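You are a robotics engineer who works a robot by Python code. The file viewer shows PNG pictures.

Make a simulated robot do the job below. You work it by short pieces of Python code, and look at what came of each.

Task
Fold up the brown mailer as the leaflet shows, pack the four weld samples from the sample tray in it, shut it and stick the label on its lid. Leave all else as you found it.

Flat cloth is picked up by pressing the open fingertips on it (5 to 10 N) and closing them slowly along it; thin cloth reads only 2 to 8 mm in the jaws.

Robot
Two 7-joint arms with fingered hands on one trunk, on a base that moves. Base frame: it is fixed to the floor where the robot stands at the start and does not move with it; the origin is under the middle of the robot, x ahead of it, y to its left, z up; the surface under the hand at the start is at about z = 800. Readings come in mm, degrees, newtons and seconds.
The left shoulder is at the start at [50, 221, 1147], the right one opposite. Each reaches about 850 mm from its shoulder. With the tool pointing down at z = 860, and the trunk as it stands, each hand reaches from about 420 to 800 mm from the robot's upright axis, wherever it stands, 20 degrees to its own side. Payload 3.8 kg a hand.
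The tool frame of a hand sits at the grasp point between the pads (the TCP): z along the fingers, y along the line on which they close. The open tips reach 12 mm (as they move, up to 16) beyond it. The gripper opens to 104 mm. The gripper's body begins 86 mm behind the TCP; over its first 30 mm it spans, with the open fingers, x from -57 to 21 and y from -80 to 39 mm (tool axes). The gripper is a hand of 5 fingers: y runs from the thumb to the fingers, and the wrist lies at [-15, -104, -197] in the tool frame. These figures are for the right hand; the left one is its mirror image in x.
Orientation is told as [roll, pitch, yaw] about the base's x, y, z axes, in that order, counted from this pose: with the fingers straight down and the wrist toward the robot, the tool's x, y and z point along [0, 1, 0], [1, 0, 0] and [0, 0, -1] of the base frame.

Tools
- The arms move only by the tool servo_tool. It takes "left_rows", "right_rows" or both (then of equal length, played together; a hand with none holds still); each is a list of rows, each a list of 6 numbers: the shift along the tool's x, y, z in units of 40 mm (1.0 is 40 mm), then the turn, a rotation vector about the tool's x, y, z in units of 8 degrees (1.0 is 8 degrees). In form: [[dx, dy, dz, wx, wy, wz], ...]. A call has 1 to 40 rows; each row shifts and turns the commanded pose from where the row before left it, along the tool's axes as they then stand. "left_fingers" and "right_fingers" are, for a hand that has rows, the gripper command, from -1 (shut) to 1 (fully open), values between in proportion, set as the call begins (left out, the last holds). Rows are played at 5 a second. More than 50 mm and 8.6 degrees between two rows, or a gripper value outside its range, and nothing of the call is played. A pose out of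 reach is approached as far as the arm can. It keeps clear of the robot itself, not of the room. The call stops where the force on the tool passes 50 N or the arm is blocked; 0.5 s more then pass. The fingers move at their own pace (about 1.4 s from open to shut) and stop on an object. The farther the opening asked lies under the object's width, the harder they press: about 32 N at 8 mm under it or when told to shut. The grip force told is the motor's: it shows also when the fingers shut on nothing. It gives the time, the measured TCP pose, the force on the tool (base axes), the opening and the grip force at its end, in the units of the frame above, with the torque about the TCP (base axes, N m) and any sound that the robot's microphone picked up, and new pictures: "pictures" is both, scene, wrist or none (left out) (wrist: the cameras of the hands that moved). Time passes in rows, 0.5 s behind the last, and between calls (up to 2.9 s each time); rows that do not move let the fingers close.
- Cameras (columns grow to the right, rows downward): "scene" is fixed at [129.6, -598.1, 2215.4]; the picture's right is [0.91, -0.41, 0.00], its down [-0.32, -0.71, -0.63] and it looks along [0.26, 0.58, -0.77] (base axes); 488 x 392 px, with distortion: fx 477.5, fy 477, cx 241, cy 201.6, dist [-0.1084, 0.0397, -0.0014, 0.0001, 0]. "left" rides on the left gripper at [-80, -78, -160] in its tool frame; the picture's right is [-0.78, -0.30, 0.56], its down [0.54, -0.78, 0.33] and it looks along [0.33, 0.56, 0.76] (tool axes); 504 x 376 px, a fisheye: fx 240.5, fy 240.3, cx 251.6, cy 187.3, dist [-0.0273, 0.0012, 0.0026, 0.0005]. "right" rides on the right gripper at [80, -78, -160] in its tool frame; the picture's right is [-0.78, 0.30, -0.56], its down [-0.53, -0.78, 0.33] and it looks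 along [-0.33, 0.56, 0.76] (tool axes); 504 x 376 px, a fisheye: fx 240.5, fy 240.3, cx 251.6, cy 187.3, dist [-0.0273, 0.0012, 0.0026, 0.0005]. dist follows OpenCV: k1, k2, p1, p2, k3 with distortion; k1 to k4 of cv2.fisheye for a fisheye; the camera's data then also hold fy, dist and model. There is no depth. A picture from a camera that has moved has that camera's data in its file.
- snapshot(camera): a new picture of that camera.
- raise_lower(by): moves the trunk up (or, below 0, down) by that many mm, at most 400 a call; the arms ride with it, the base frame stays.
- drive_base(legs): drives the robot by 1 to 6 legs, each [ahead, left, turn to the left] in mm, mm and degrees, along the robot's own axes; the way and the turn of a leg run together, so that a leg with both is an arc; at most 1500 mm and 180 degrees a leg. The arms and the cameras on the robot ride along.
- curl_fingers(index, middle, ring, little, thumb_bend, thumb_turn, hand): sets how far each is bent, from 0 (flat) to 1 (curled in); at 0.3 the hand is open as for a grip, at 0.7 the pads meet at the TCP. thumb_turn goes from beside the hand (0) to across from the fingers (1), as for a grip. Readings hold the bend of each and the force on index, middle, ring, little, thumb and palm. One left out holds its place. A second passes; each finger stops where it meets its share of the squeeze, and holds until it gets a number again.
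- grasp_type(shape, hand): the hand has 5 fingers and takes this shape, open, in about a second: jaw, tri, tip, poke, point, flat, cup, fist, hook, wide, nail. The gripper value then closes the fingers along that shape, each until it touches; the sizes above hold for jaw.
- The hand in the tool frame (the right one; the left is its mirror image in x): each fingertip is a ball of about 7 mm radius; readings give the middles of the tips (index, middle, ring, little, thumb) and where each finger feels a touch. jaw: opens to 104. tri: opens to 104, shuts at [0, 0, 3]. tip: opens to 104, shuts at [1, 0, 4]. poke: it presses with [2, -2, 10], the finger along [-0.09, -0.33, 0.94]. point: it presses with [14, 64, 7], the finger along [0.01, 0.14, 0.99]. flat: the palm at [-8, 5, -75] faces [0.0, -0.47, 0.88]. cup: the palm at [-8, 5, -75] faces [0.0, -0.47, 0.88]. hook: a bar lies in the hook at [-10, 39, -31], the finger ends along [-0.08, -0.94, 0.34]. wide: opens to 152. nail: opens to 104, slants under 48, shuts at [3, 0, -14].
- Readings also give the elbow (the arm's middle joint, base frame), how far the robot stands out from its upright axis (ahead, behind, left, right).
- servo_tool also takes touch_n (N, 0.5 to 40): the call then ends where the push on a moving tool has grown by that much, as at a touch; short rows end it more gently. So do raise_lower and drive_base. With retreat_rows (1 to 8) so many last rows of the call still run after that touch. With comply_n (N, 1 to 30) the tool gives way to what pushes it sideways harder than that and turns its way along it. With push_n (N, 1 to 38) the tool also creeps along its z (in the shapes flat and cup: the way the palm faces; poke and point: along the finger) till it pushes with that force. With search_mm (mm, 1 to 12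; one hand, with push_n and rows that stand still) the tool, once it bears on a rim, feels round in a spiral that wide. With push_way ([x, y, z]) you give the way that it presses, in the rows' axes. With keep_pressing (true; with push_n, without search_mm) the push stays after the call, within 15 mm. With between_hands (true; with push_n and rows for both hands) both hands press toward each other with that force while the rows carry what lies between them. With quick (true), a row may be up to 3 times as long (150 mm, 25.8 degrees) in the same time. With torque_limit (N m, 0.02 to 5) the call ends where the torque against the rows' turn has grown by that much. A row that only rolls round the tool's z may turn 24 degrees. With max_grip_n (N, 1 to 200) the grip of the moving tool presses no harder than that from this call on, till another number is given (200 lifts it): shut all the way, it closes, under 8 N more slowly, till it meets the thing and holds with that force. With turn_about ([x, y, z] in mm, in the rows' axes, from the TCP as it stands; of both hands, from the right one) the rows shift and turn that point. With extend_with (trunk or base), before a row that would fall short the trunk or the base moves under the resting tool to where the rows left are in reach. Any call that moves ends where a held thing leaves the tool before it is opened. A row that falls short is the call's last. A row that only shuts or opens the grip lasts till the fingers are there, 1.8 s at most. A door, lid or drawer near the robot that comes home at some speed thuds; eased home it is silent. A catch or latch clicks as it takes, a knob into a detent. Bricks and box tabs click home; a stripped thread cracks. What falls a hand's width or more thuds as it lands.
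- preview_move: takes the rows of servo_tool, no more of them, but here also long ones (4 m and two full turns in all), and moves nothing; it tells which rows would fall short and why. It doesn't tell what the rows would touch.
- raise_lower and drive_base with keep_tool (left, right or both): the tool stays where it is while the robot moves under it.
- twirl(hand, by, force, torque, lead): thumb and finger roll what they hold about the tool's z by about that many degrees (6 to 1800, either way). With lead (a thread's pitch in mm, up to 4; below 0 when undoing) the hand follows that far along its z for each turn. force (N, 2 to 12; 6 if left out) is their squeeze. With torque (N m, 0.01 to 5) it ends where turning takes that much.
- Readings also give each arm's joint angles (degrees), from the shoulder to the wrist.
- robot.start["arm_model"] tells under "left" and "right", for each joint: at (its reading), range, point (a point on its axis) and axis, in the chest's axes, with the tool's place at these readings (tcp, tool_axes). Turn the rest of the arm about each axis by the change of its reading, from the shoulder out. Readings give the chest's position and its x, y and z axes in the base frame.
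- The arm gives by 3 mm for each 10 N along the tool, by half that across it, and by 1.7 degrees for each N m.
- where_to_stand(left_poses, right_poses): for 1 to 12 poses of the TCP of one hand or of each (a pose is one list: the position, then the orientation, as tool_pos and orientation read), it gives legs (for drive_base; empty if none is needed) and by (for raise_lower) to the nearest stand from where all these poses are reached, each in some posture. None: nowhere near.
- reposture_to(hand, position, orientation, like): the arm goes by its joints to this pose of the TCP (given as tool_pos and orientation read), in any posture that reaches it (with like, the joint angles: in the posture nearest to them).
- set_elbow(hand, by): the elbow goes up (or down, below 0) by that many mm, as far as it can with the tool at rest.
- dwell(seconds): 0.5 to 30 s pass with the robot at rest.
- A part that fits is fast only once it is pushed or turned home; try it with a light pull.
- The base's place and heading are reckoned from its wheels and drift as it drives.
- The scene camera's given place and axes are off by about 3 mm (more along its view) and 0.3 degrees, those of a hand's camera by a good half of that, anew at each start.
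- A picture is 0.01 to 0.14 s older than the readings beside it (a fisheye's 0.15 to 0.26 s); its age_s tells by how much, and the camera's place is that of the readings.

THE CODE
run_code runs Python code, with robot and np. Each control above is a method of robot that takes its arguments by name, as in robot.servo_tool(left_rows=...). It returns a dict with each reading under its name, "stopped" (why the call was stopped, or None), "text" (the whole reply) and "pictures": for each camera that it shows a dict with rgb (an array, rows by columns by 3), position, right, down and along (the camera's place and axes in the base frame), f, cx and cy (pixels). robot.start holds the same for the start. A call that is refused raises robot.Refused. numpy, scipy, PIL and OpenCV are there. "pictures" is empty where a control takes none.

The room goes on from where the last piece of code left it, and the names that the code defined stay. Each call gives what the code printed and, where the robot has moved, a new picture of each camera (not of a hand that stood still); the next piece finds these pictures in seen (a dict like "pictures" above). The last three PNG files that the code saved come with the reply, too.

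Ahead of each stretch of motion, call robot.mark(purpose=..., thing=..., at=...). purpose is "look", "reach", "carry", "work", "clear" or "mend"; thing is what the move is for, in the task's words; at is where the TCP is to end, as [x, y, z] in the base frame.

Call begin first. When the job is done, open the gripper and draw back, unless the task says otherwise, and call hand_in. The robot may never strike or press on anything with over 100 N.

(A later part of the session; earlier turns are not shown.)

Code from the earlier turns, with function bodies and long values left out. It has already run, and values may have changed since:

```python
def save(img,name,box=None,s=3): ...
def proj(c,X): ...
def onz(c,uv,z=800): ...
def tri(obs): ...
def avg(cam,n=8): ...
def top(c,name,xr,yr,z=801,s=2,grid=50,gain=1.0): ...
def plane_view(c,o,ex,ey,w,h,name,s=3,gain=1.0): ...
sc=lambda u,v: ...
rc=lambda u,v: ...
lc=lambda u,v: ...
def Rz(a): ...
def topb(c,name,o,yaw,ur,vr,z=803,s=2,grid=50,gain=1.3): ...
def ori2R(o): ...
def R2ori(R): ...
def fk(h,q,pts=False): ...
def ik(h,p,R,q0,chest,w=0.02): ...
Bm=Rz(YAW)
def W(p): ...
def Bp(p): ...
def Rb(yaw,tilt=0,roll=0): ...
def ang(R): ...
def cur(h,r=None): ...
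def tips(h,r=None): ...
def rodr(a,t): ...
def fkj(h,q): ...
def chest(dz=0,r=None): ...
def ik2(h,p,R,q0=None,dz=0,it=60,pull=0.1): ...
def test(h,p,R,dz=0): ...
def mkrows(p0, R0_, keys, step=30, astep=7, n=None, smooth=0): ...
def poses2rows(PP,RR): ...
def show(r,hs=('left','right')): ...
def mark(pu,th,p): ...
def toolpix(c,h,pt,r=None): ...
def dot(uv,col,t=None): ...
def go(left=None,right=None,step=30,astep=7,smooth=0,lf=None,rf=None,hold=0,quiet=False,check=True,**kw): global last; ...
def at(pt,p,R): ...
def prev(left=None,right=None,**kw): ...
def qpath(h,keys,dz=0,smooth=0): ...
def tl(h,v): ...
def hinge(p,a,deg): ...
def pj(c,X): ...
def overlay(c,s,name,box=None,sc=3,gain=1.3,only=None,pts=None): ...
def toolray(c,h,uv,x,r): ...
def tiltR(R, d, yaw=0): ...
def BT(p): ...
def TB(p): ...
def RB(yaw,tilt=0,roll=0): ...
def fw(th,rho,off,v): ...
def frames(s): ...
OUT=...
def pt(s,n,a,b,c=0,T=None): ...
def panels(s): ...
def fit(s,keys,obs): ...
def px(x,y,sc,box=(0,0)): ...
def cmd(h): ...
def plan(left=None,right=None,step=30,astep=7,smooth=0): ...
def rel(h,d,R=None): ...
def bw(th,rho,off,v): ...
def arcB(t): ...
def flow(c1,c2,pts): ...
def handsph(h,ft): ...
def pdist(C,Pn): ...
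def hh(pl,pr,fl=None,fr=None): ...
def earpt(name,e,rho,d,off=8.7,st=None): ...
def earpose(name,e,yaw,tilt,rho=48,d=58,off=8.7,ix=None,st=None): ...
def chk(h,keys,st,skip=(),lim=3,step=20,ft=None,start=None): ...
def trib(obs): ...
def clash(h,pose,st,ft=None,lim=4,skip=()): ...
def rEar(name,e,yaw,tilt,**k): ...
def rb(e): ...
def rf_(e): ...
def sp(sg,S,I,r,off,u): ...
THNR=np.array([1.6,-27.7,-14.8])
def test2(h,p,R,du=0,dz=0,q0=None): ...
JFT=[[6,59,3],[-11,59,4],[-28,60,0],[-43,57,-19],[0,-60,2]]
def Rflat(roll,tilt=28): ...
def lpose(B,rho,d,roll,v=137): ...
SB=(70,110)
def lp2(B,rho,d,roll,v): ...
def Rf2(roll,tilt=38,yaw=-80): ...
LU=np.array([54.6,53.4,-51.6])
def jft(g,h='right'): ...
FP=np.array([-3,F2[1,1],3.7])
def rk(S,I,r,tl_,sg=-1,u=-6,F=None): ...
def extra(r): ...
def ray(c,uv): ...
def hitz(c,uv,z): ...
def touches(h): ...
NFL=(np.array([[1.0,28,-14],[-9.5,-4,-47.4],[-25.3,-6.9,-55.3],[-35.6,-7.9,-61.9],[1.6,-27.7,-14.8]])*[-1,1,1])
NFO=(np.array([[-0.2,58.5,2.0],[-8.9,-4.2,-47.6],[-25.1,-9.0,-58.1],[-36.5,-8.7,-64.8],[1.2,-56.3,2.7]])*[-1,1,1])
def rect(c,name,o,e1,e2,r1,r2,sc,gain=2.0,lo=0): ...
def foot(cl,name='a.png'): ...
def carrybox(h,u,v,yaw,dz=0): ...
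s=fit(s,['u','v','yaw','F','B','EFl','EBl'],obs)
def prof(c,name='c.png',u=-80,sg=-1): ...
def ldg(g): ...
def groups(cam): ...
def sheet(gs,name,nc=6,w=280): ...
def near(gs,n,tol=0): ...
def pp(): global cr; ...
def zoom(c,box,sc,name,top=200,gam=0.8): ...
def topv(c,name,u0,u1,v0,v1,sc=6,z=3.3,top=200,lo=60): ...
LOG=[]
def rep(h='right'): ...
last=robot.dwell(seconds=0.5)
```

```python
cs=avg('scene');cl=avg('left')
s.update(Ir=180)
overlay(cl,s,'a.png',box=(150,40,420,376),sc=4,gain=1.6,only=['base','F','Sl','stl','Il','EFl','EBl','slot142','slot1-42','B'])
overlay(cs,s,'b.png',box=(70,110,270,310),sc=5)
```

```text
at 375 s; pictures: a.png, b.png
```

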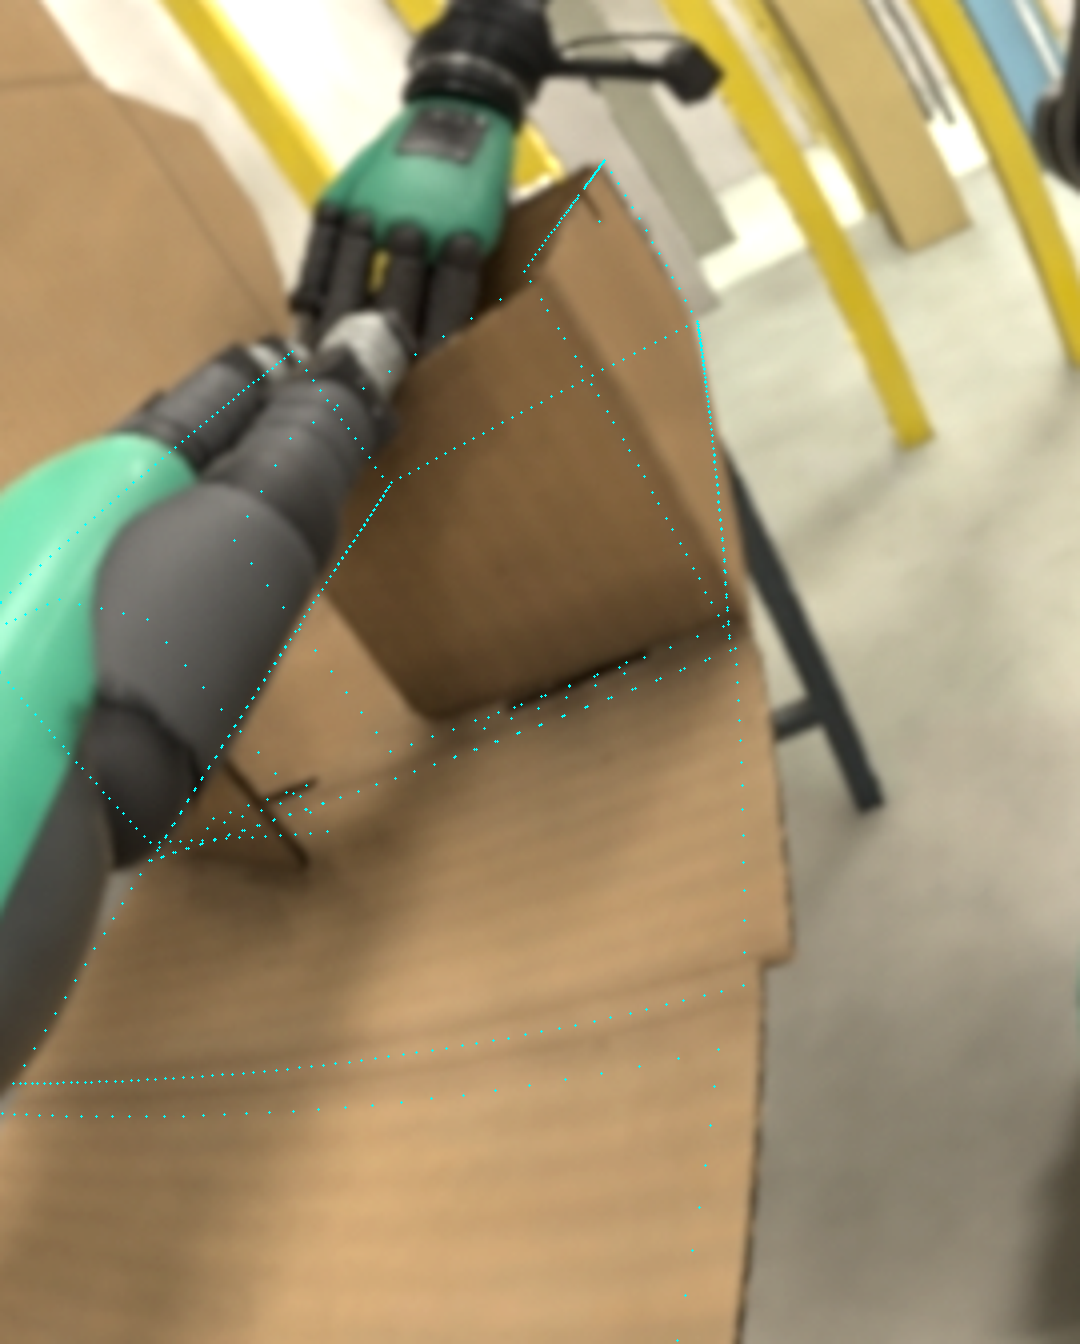

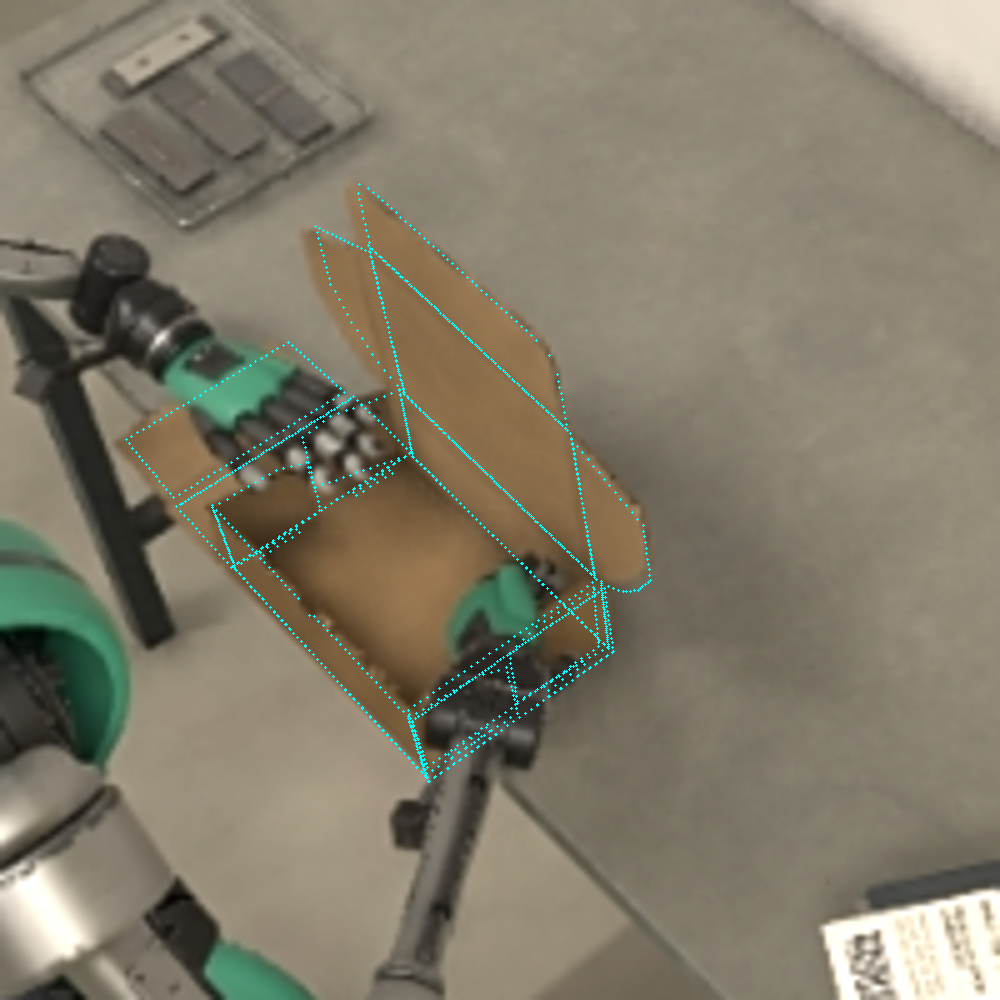

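```python
bx=(150,40)
obs=[(cl,px(510,710,4,bx),('base',-26.3,118.4,1.5)),(cl,px(648,655,4,bx),('base',-58.7,118.4,1.5)),(cl,px(316,782,4,bx),('base',26.3,118.4,1.5)),(cl,px(795,958,4,bx),('Sl',-81,203,1.5)),(cl,px(598,163,4,bx),('F',-157.5,-124,0))]
t=fit(s,['u','v','yaw'],obs)
s.update(t);s.update(EBl=65,EFl=90)
THNL=THNR*[-1,1,1]
print(BT((-77,285,0)),BT((-88,288,-11)),BT((-65,263,-11)))
p0,R0_=cur('left');print(TB(p0),ang(R0_))
K1=[(p0+[-5,25,45],R0_),at(THNL,BT((-90,262,60)),RB(-62,30)),at(THNL,BT((-100,290,15)),RB(-55,35)),at(THNL,BT((-90,288,-11)),RB(-55,35))]
chk('left',K1[1:],s,ft=NFL,start=K1[0]);prev(left=K1)
K2=[at(THNL,BT((-65,263,-11)),RB(-55,35))]
KS=[(5,-65,56),(15,-60,58),(30,-50,62),(45,-40,66),(60,-35,70),(75,-35,70),(90,-35,70),(105,-35,70)]
K3=[at(THNL,sp(1,S,0,57,8.7,u),RB(-y,35)) for S,u,y in KS]
for (S,u,y),k in zip(KS,K3):
    t=dict(s,Sl=S,EBl=max(65,min(90,S+20)));print(S,TB(k[0]).round(),clash('left',k,t,ft=NFL),hh(k,cur('right'),fl=NFL));test2('left',*k)
```

```text
{'u': -163.6, 'v': -6.5, 'yaw': 1.2} res [-0.0, 0.4, 0.2, -0.4, 0.6, 1.3, -0.4, -0.4, 0.8, 0.8]
[-246.55170229  276.82492846    0.        ] [-257.61211707  279.59390389  -11.        ] [-234.09360086  255.08106246  -11.        ]
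[-13.73656445 135.15516579   6.2       ] [-76.   36.8  -7.1]
   [-71. 263.  -7.] [-53.8  35.   -0. ] ['Il/m2 1']
  nearest to other hand ('i2', 'r1', 198)
8 rows: every row is in reach
5 [-46. 243.   9.] ['Il/tt -1'] ('i2', 'r1', 284)
left [-215.  236.    9.] [-54.8  35.   -0. ] du 0 dz 0 err 0 [-19.   5.  28. 101.  87. -79. -93.] elbow [-606.  261.  175.] wrist [-317.  407.  111.] d442
15 [-42. 240.  34.] ['Il/tt -1'] ('i2', 'r1', 279)
left [-211.  232.   34.] [-56.8  35.    0. ] du 0 dz 0 err 0 [-19.   7.  27. 104.  88. -80. -89.] elbow [-604.  270.  175.] wrist [-307.  407.  136.] d428
30 [-34. 226.  69.] ['Il/tt -0'] ('i2', 'r1', 266)
left [-202.  219.   69.] [-60.8  35.    0. ] du 0 dz 0 err 0 [-17.  10.  25. 109.  88. -82. -83.] elbow [-594.  284.  176.] wrist [-286.  400.  171.] d411
45 [-26. 204. 100.] ['Il/r2 -1'] ('i2', 'r1', 250)
left [-194.  197.  100.] [-64.8  35.    0. ] du 0 dz 0 err 0 [-15.  13.  21. 112.  88. -82. -77.] elbow [-581.  296.  176.] wrist [-265.  384.  202.] d397
60 [-23. 175. 125.] ['Il/tt -1'] ('i2', 'r1', 230)
left [-190.  168.  125.] [-68.8  35.   -0. ] du 0 dz 0 err 0 [-13.  15.  17. 115.  88. -82. -73.] elbow [-569.  305.  176.] wrist [-248.  359.  227.] d384
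75 [-23. 142. 141.] ['Il/m2 -4'] ('i2', 'r1', 208)
left [-189.  135.  141.] [-68.8  35.   -0. ] du 0 dz 0 err 0 [-13.  15.  12. 120.  85. -78. -68.] elbow [-569.  303.  175.] wrist [-247.  325.  243.] d363
90 [-23. 105. 148.] ['Il/m2 -5'] ('i2', 'r0', 181)
left [-189.   98.  148.] [-68.8  35.   -0. ] du 0 dz 0 err 0 [-12.  15.   7. 123.  82. -73. -64.] elbow [-567.  301.  175.] wrist [-246.  289.  250.] d351
105 [-23.  68. 146.] ['Il/m2 -1'] ('i2', 'l0', 147)
left [-188.   61.  146.] [-68.8  35.   -0. ] du 0 dz 0 err 0 [-12.  16.  -0. 123.  77. -68. -61.] elbow [-563.  299.  174.] wrist [-246.  251.  247.] d348
at 375 s; pictures: scene
```

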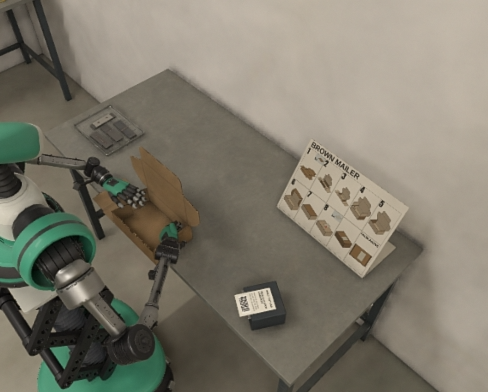

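```python
for rr in (57,61):
  for uu in (-60,-50):
    print(rr,uu,[ (S,clash('left',at(THNL,sp(1,S,0,rr,8.7,min(uu,u)),RB(-y,35)),dict(s,Sl=S,EBl=max(65,min(90,S+20))),ft=NFL,skip=('tt','t2'))) for S,u,y in KS])
```

```text
57 -60 [(5, ['Il/tt -1']), (15, ['Il/tt -1']), (30, ['Il/tt -1']), (45, ['Il/r2 -1']), (60, ['Il/tt -1']), (75, ['Il/m2 -4']), (90, ['Il/m2 -5']), (105, ['Il/m2 -1'])]
57 -50 [(5, ['Il/tt -1']), (15, ['Il/tt -1']), (30, ['Il/tt -0']), (45, ['Il/r2 -1']), (60, ['Il/tt -1']), (75, ['Il/m2 -4']), (90, ['Il/m2 -5']), (105, ['Il/m2 -1'])]
61 -60 [(5, ['Il/tt -1']), (15, ['Il/tt -1']), (30, ['Il/tt -1']), (45, ['Il/tt -1']), (60, ['Il/tt -1']), (75, ['Il/m2 -2']), (90, ['Il/m2 -1']), (105, ['Il/tt -1'])]
61 -50 [(5, ['Il/tt -1']), (15, ['Il/tt -1']), (30, ['Il/tt -1']), (45, ['Il/tt -1']), (60, ['Il/tt -1']), (75, ['Il/m2 -2']), (90, ['Il/m2 -1']), (105, ['Il/tt -1'])]
at 375 s; pictures: none, as the robot has not moved
```

```python
p0,R0_=cmd('left')
K1=[(p0+[-4,15,40],R0_),at(THNL,BT((-92,250,75)),RB(-64,33))]
mark('reach','left side wall of the mailer',at(THNL,BT((-90,290,-11)),RB(-55,35))[0])
go(left=K1,step=25,smooth=1)
last=robot.grasp_type(shape='nail',hand='left');print(extra(last))
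K1b=[at(THNL,BT((-102,290,25)),RB(-56,35)),at(THNL,BT((-92,292,-11)),RB(-55,35),)]
go(left=K1b,step=18,lf=-0.2,hold=1,max_grip_n=200);print(extra(last),last['left_fingertips'],np.round([TB(x) for x in tips('left')],1));rep()
cs=avg('scene');cl=avg('left');overlay(cl,s,'a.png',sc=2.5,gain=1.4,only=['base','F','Sl','stl','Il','EFl','EBl','B']);overlay(cs,s,'b.png',box=(70,110,270,310),sc=5)
```

```text
t 377.1 stopped None
left [-245.6  215.5   78.3] [-62.8  32.5  -0.1] F [-0.2 -0.8 -0.1] gap 0.4 ff [0.0, 0.0, 0.0, 0.1, 0.0, 0.0] q [-51, 76, 8, 117, 165, -32, -124]
[]
t 379.7 stopped None
left [-242.8  259.    -7. ] [-53.9  35.2  -0. ] F [-0.4  1.2 -0.5] gap 41.5 ff [0.0, 0.1, 0.0, 0.0, 0.0, 0.1] q [-36, 47, 2, 98, 140, -45, -117]
[] [[-1.6, 29.0, -13.9], [8.8, -3.7, -48.3], [25.4, -7.3, -54.8], [35.3, -8.5, -61.8], [-1.2, -29.7, -14.8]] [[-65.9 253.3  21.1]
 [-84.  297.5  30.3]
 [-74.3 312.4  33.6]
 [-69.  322.2  38.6]
 [-93.3 293.3 -12. ]]
 [0.7, 0.67, 0.57, 0.55, 0.63, 1.0] [3.7, 4.3, 0.0, 0.1, 10.5, 12.3] gap 5.8 [[36.2, -115.4, 19.0], [49.5, -115.0, 28.3], [39.4, -124.6, 25.1]] F [ 0.9  0.  14.8] TCP [  38.5 -119.3   24.6]
at 380 s; pictures: scene, left, a.png, b.png
```

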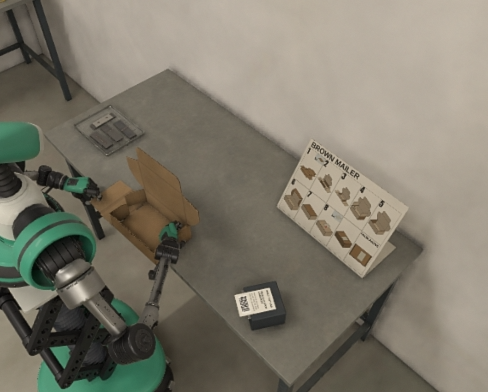

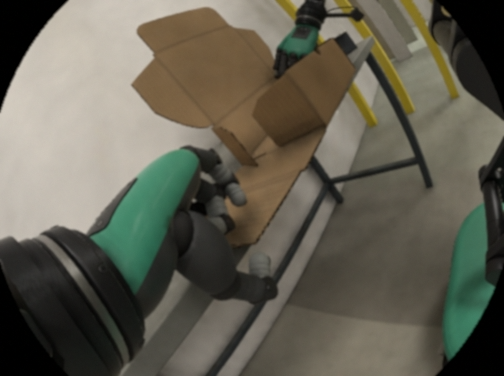

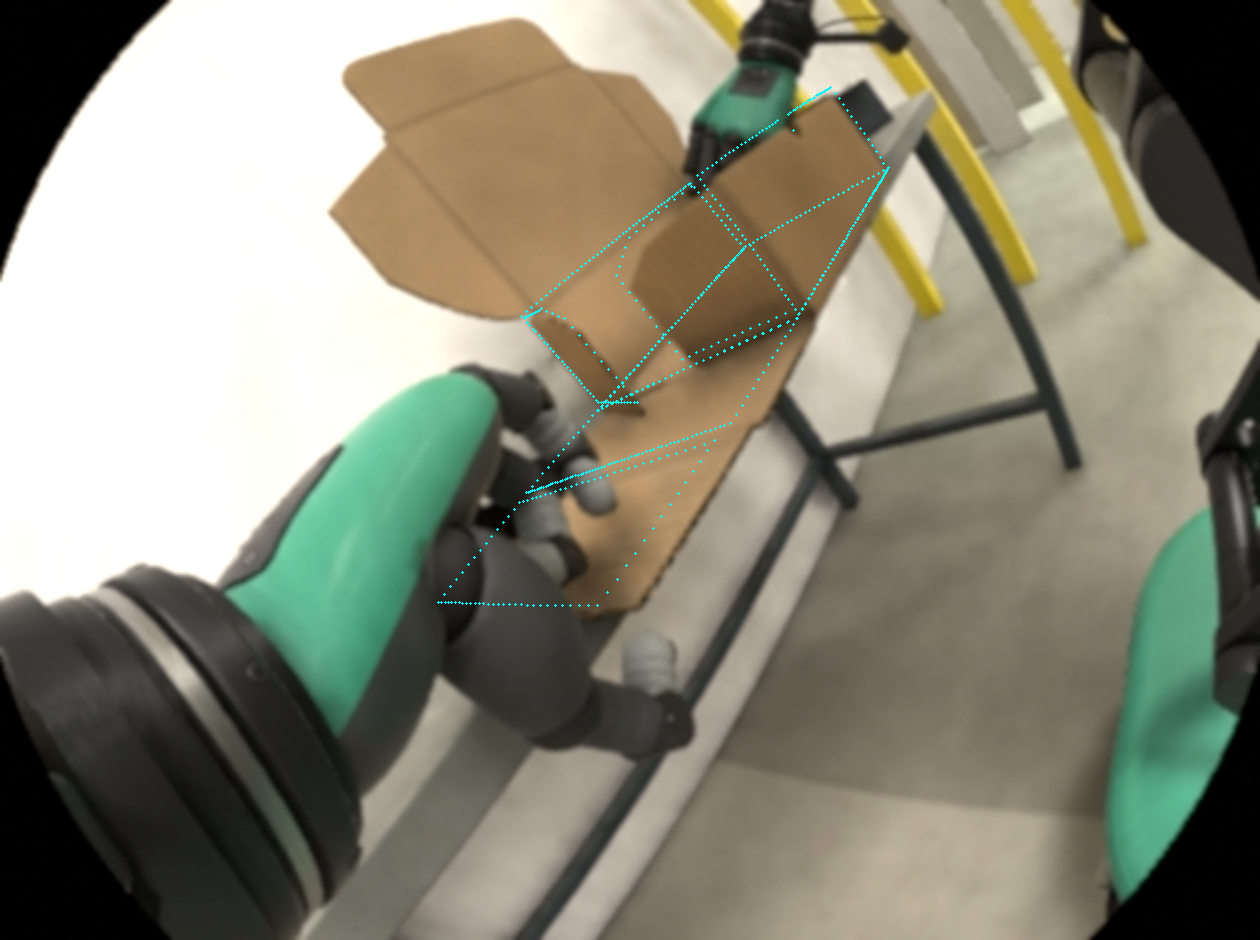

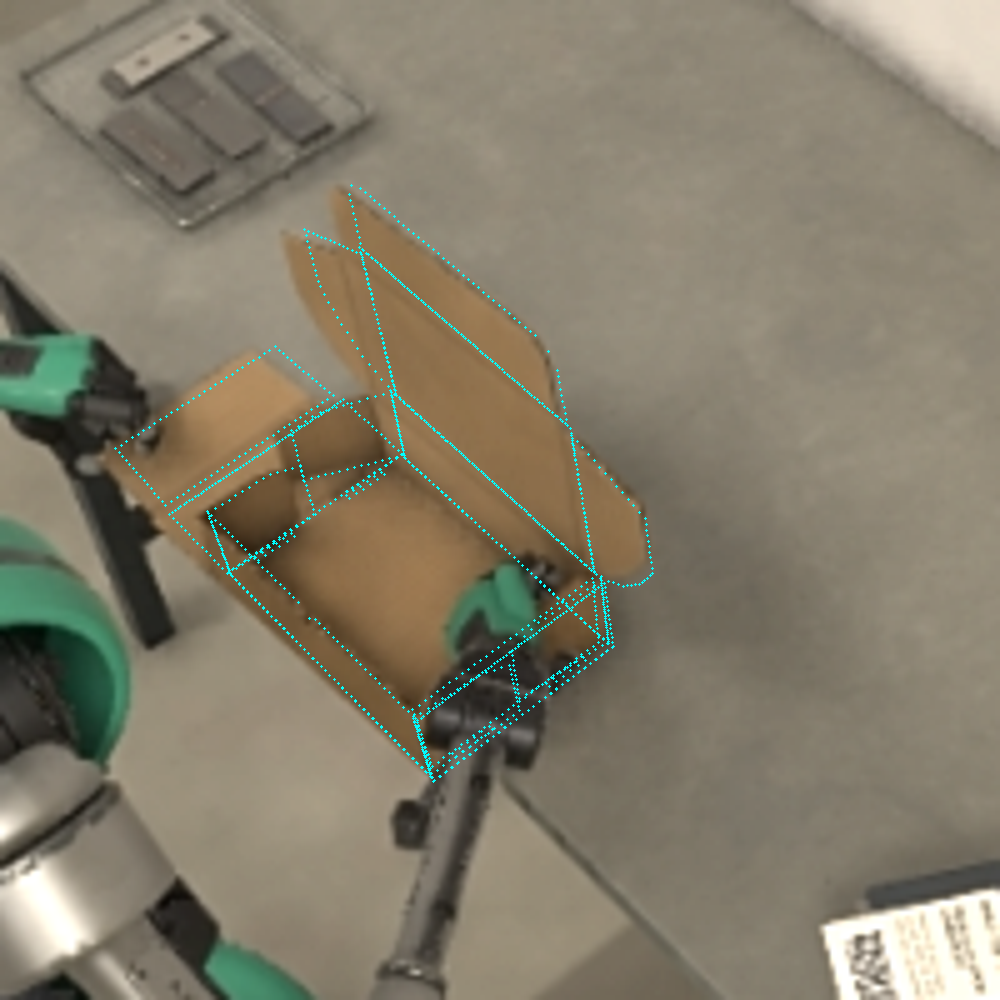

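```python
obs=[(cl,px(765,422,2.5),('Sl',-81,203,1.5)),(cl,px(640,605,2.5),('Il',-76,283,1.5)),(cl,px(815,315,2.5),('base',-82,125,0)),(cl,px(833,97,2.5),('F',-157.5,-124,0)),(cs,px(255,350,5,SB),('Il',76,283,0))]
s.update(fit(s,['u','v','yaw'],obs));print(np.round([TB(x) for x in tips('left')],1))
K2=[at(THNL,BT((-65,268,-10)),RB(-56,35))]
KS=[(5,-65,57),(15,-60,59),(30,-55,62),(45,-50,66),(60,-50,70),(75,-50,70),(90,-50,70),(104,-50,70)]
K3=[at(THNL,sp(1,S,0,59,8.7,u),RB(-y,35)) for S,u,y in KS]
prev(left=K2+K3,step=14)
print(K2[0][0],K3[0][0])
```

```text
{'u': -169.4, 'v': 3.3, 'yaw': 4.9} res [-2.7, -1.8, 0.0, 0.6, 1.2, -1.0, -1.6, -2.5, -2.5, 1.0]
[[-44.5 246.8  21.1]
 [-59.7 292.   30.3]
 [-49.  306.3  33.6]
 [-43.1 315.7  38.6]
 [-69.3 288.5 -12. ]]
21 rows: every row is in reach
[-236.22945233  241.50799247   -6.23538297] [-236.82704607  243.34651567    9.43530586]
at 380 s; pictures: scene
```

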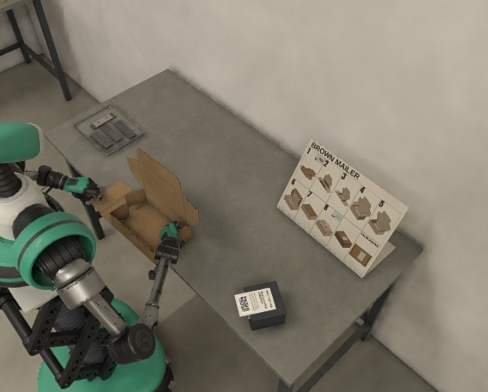

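```python
s.update(u=-166,v=-5,yaw=3.5)
cr=avg('right')
overlay(cl,s,'a.png',box=(200,20,380,270),sc=5,gain=1.6,only=['base','F','Sl','stl','Il','B'])
overlay(cr,s,'b.png',box=(100,0,400,280),sc=4,gain=1.5,only=['base','F','Sr','B'])
```

```text
at 380 s; pictures: a.png, b.png
```

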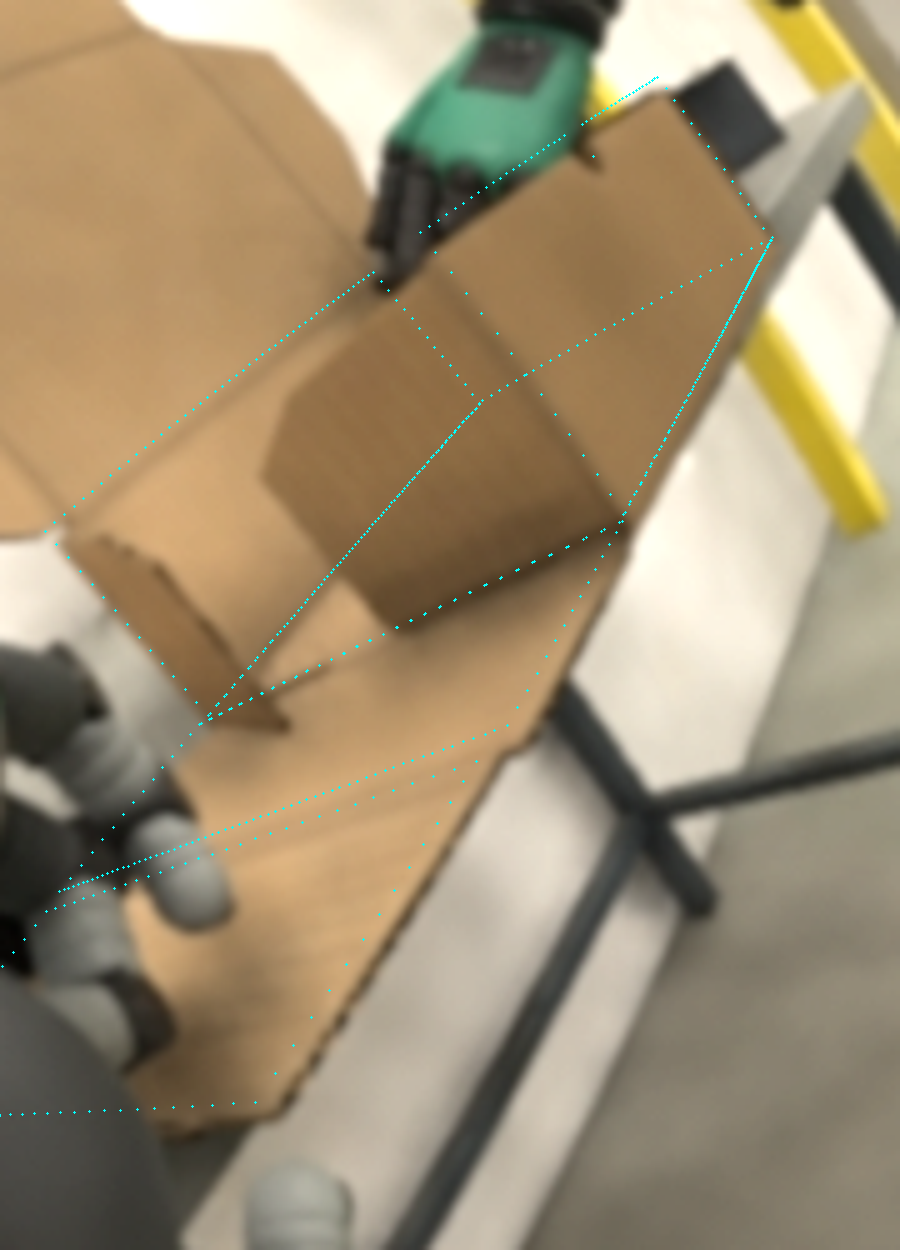

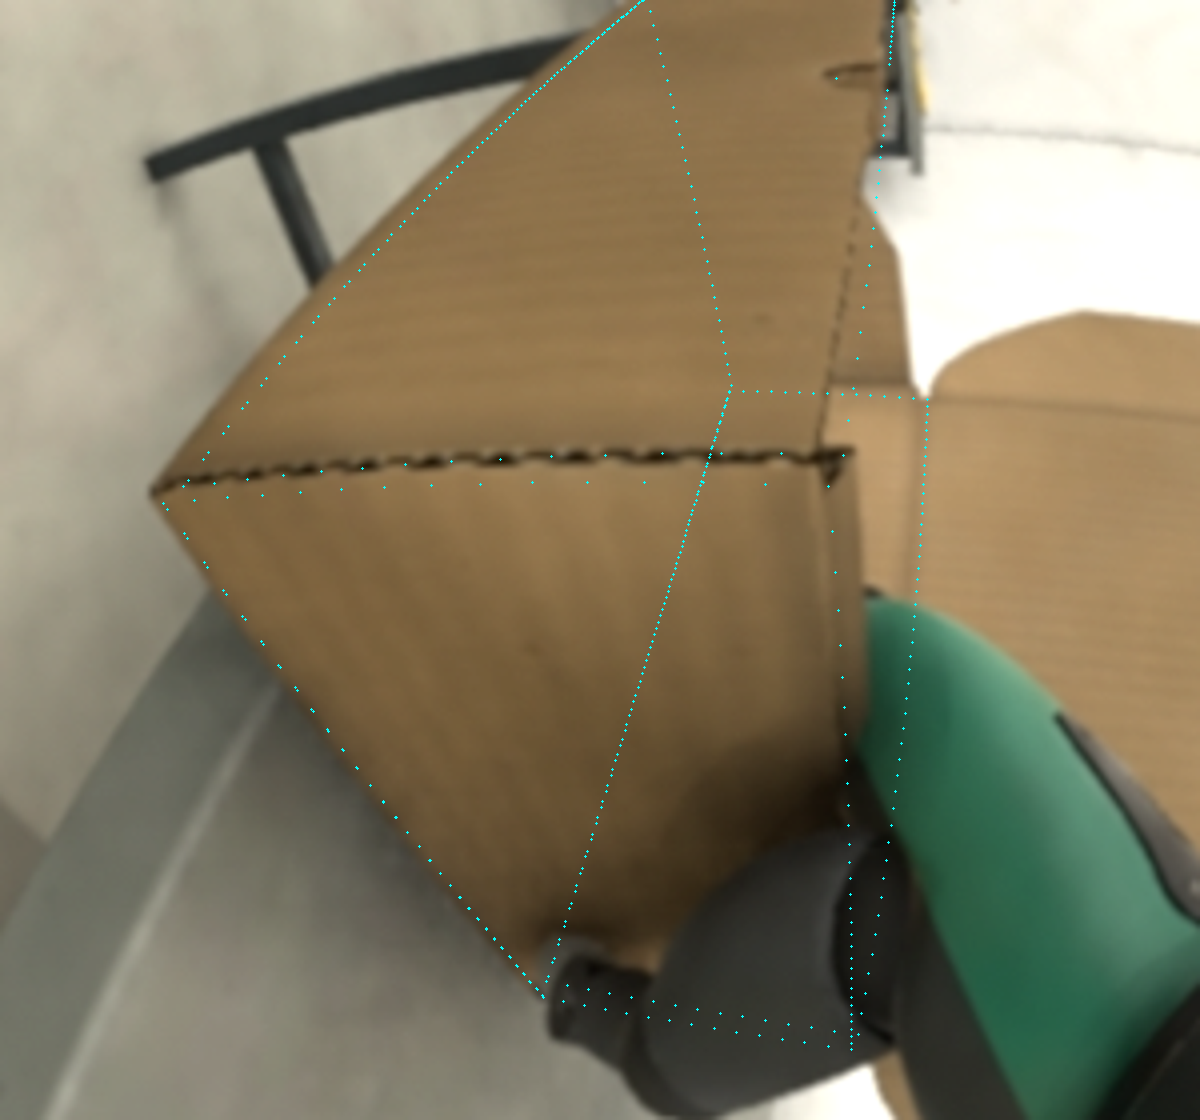

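```python
b1=(200,20);b2=(100,0)
obs=[(cl,px(525,748,5,b1),('Sl',-81,202,1.5)),(cl,px(280,1112,5,b1),('Il',-76,283,1.5)),(cl,px(630,530,5,b1),('base',-82,123,0)),(cl,px(665,95,5,b1),('F',-157.5,-124,0)),(cl,px(775,240,5,b1),('base',-82,-126,-1)),(cl,px(430,258,5,b1),('F',-157.5,121,0)),(cl,px(57,540,5,b1),('B',159,121,0)),
(cr,px(152,492,4,b2),('base',-82,-126,-1)),(cr,px(820,455,4,b2),('F',-157.5,-124,0)),(cr,px(543,1000,4,b2),('base',81,-126,-1)),(cr,px(925,398,4,b2),('B',160,118,0)),(cs,px(255,350,5,SB),('Il',76,283,0))]
t=fit(s,['u','v','yaw','pitch','roll','z'],obs)
t=fit(s,['u','v','yaw','z'],obs)
```

```text
{'u': -166.6, 'v': -3.9, 'yaw': 3.4, 'pitch': 0.3, 'roll': -0.8, 'z': -1.9} res [-2.5, -0.5, 0.6, 0.1, 0.8, 0.5, -0.4, -3.0, 0.5, -0.2, 0.8, -0.9, -1.6, 0.3, 0.3, 1.9, -0.2, -0.9, -1.0, -1.4, -0.7, 0.2, 1.1, 1.8]
{'u': -167.2, 'v': -1.7, 'yaw': 3.9, 'z': -1.8} res [-3.3, -2.7, -1.8, -2.0, 0.5, -0.7, -0.4, -2.2, 0.6, 0.7, 0.1, -2.8, -2.6, -0.0, 0.7, 0.8, -3.5, 0.1, -1.9, -4.2, 0.2, -1.0, -0.1, 1.2]
at 380 s; pictures: none, as the robot has not moved
```

```python
s.update(u=-166.6,v=-3.9,yaw=3.4)
K2=[at(THNL,BT((-78,288,-15)),RB(-57,35)),at(THNL,BT((-64,268,-14)),RB(-57,35))]
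K3=[at(THNL,sp(1,S,0,59,8.7,u),RB(-y,35)) for S,u,y in KS]
mark('work','left side wall of the mailer',K3[-1][0])
go(left=K2+K3[:4],step=12,hold=0,touch_n=None) if False else go(left=K2+K3[:4],step=12)
print(extra(last),touches('left'));rep()
cl=avg('left',6);cs=avg('scene',6);s['Sl']=45
overlay(cl,s,'a.png',sc=2.5,gain=1.4,only=['base','F','Sl','stl','Il','B']);overlay(cs,s,'b.png',box=(70,110,270,310),sc=5)
```

```text
t 382.7 stopped None
left [-214.9  199.   101.4] [-62.4  34.6  -0.1] F [-0.3  3.4 -0.5] gap 42.2 ff [0.0, 0.1, 0.0, 0.1, 3.0, 0.1] q [-37, 62, 6, 117, 138, -37, -99]
[] [None, None, None, None, [-50.3, 229.7, 102.3]]
 [0.7, 0.68, 0.57, 0.55, 0.63, 1.0] [5.7, 3.5, 0.1, 0.0, 14.9, 2.5] gap 6.5 [[35.2, -122.1, 17.5], [47.8, -122.8, 29.2], [36.9, -131.3, 25.1]] F [ 0.4 -6.9 11.5] TCP [  36.2 -125.8   24.8]
at 383 s; pictures: scene, left, a.png, b.png
```

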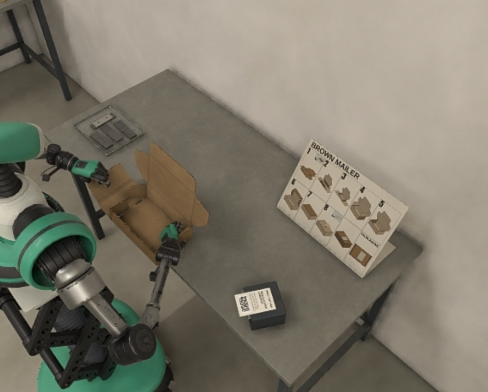

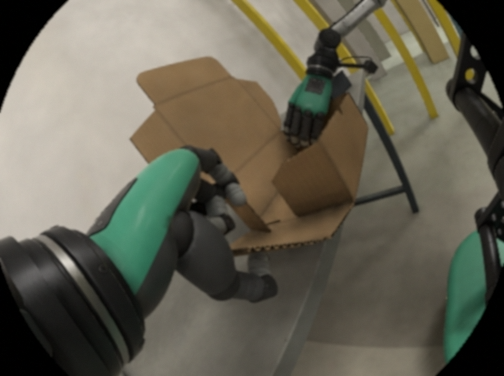

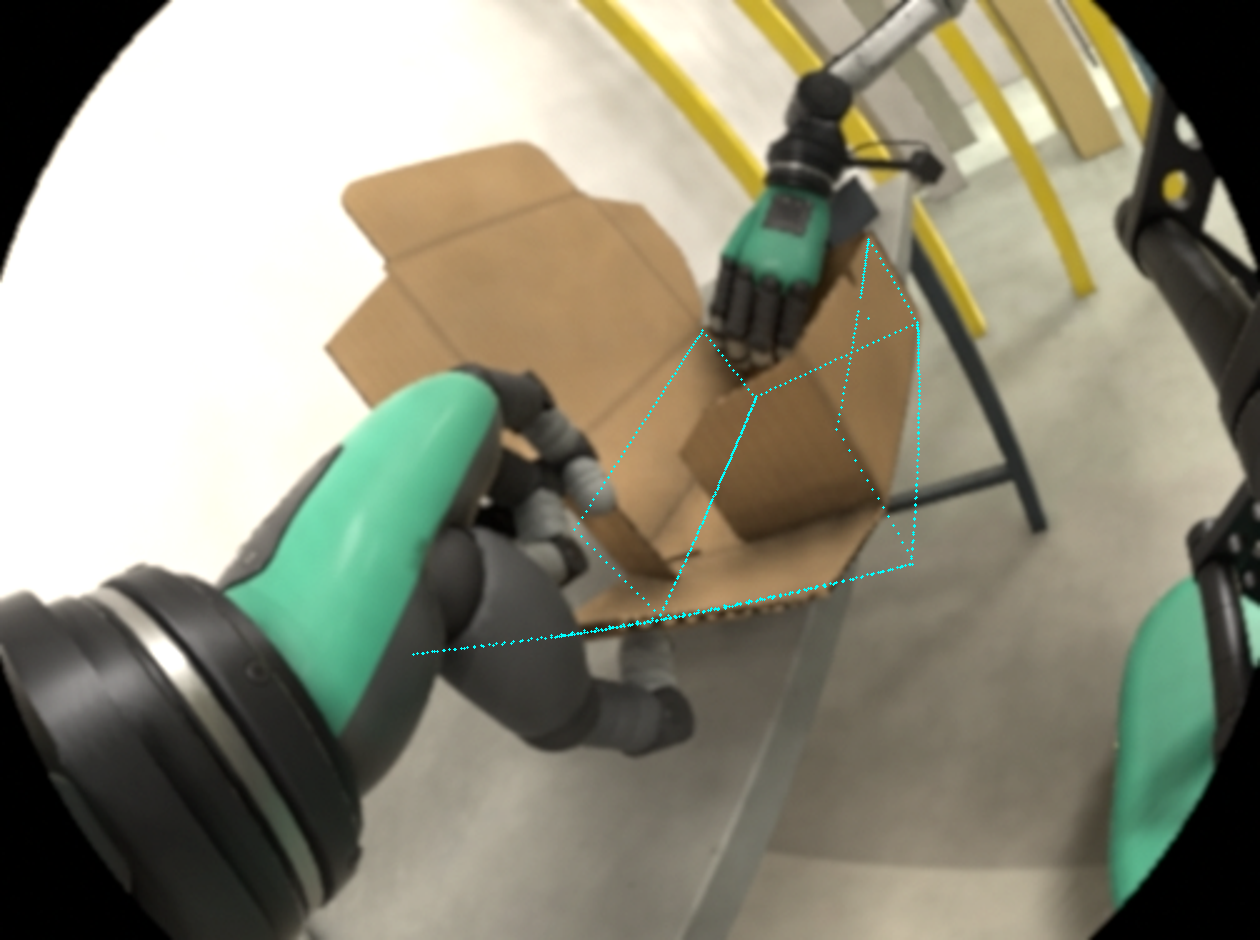

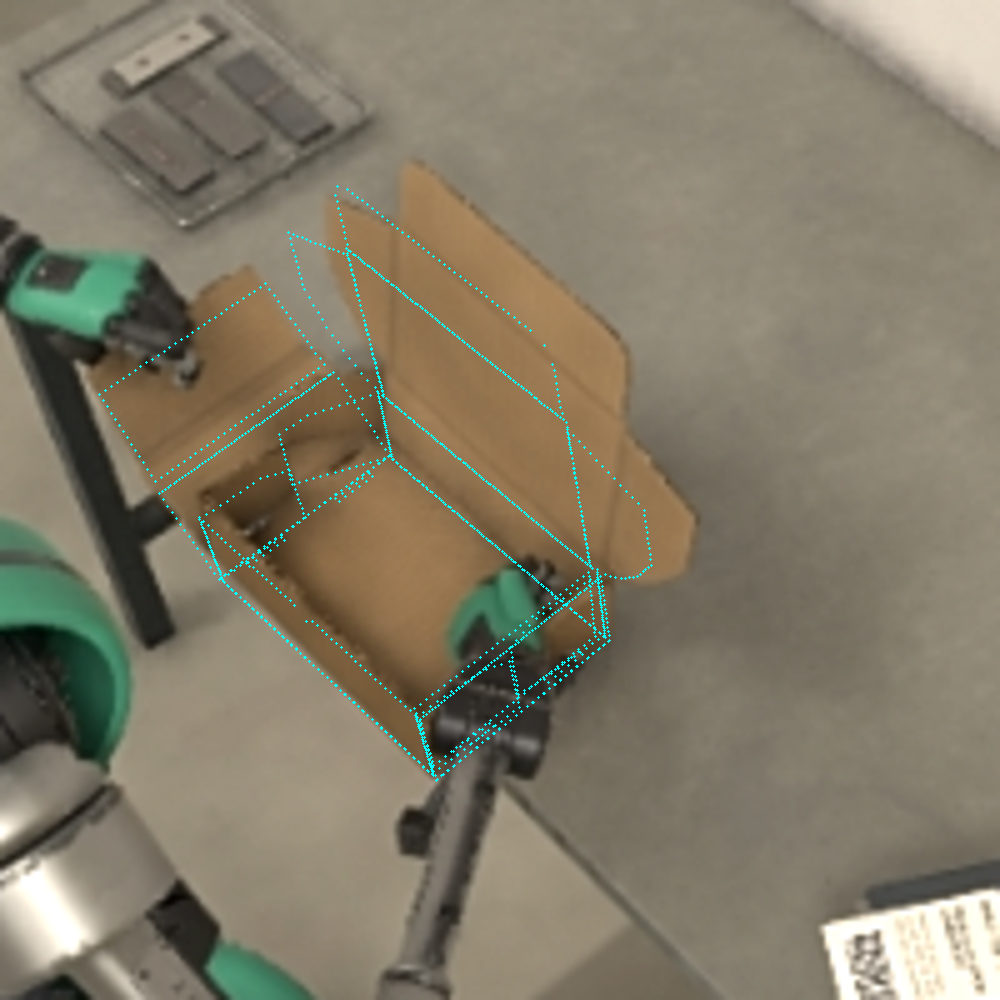

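```python
mark('mend','left side wall of the mailer',K2[0][0])
go(left=K3[:3][::-1]+[K2[1],at(THNL,BT((-92,296,-13)),RB(-56,35))],step=16,smooth=0)
print(extra(last),touches('left'));rep()
cl=avg('left',6);cs=avg('scene',6);cr=avg('right',6);s['Sl']=0
overlay(cl,s,'a.png',box=(200,20,380,270),sc=5,gain=1.6,only=['base','F','Sl','stl','Il','B','EBl']);overlay(cs,s,'b.png',box=(70,110,270,310),sc=5)
overlay(cr,s,'c.png',box=(100,0,400,280),sc=4,gain=1.5,only=['base','F','Sr','B'])
```

```text
t 385.3 stopped None
left [-255.7  261.9   -8.7] [-52.9  35.5  -0. ] F [-0.4 -0.6  0.5] gap 41.3 ff [0.1, 0.0, 0.1, 0.0, 0.0, 0.1] q [-39, 46, 5, 99, 140, -46, -118]
[] []
 [0.7, 0.67, 0.57, 0.55, 0.63, 1.0] [3.8, 4.8, 0.1, 0.1, 11.2, 6.9] gap 6.1 [[35.8, -118.7, 18.5], [48.8, -118.8, 27.6], [37.1, -129.3, 25.8]] F [-0.4  1.8 11.3] TCP [  37.  -123.    25.2]
at 385 s; pictures: scene, left, a.png, b.png, c.png
```

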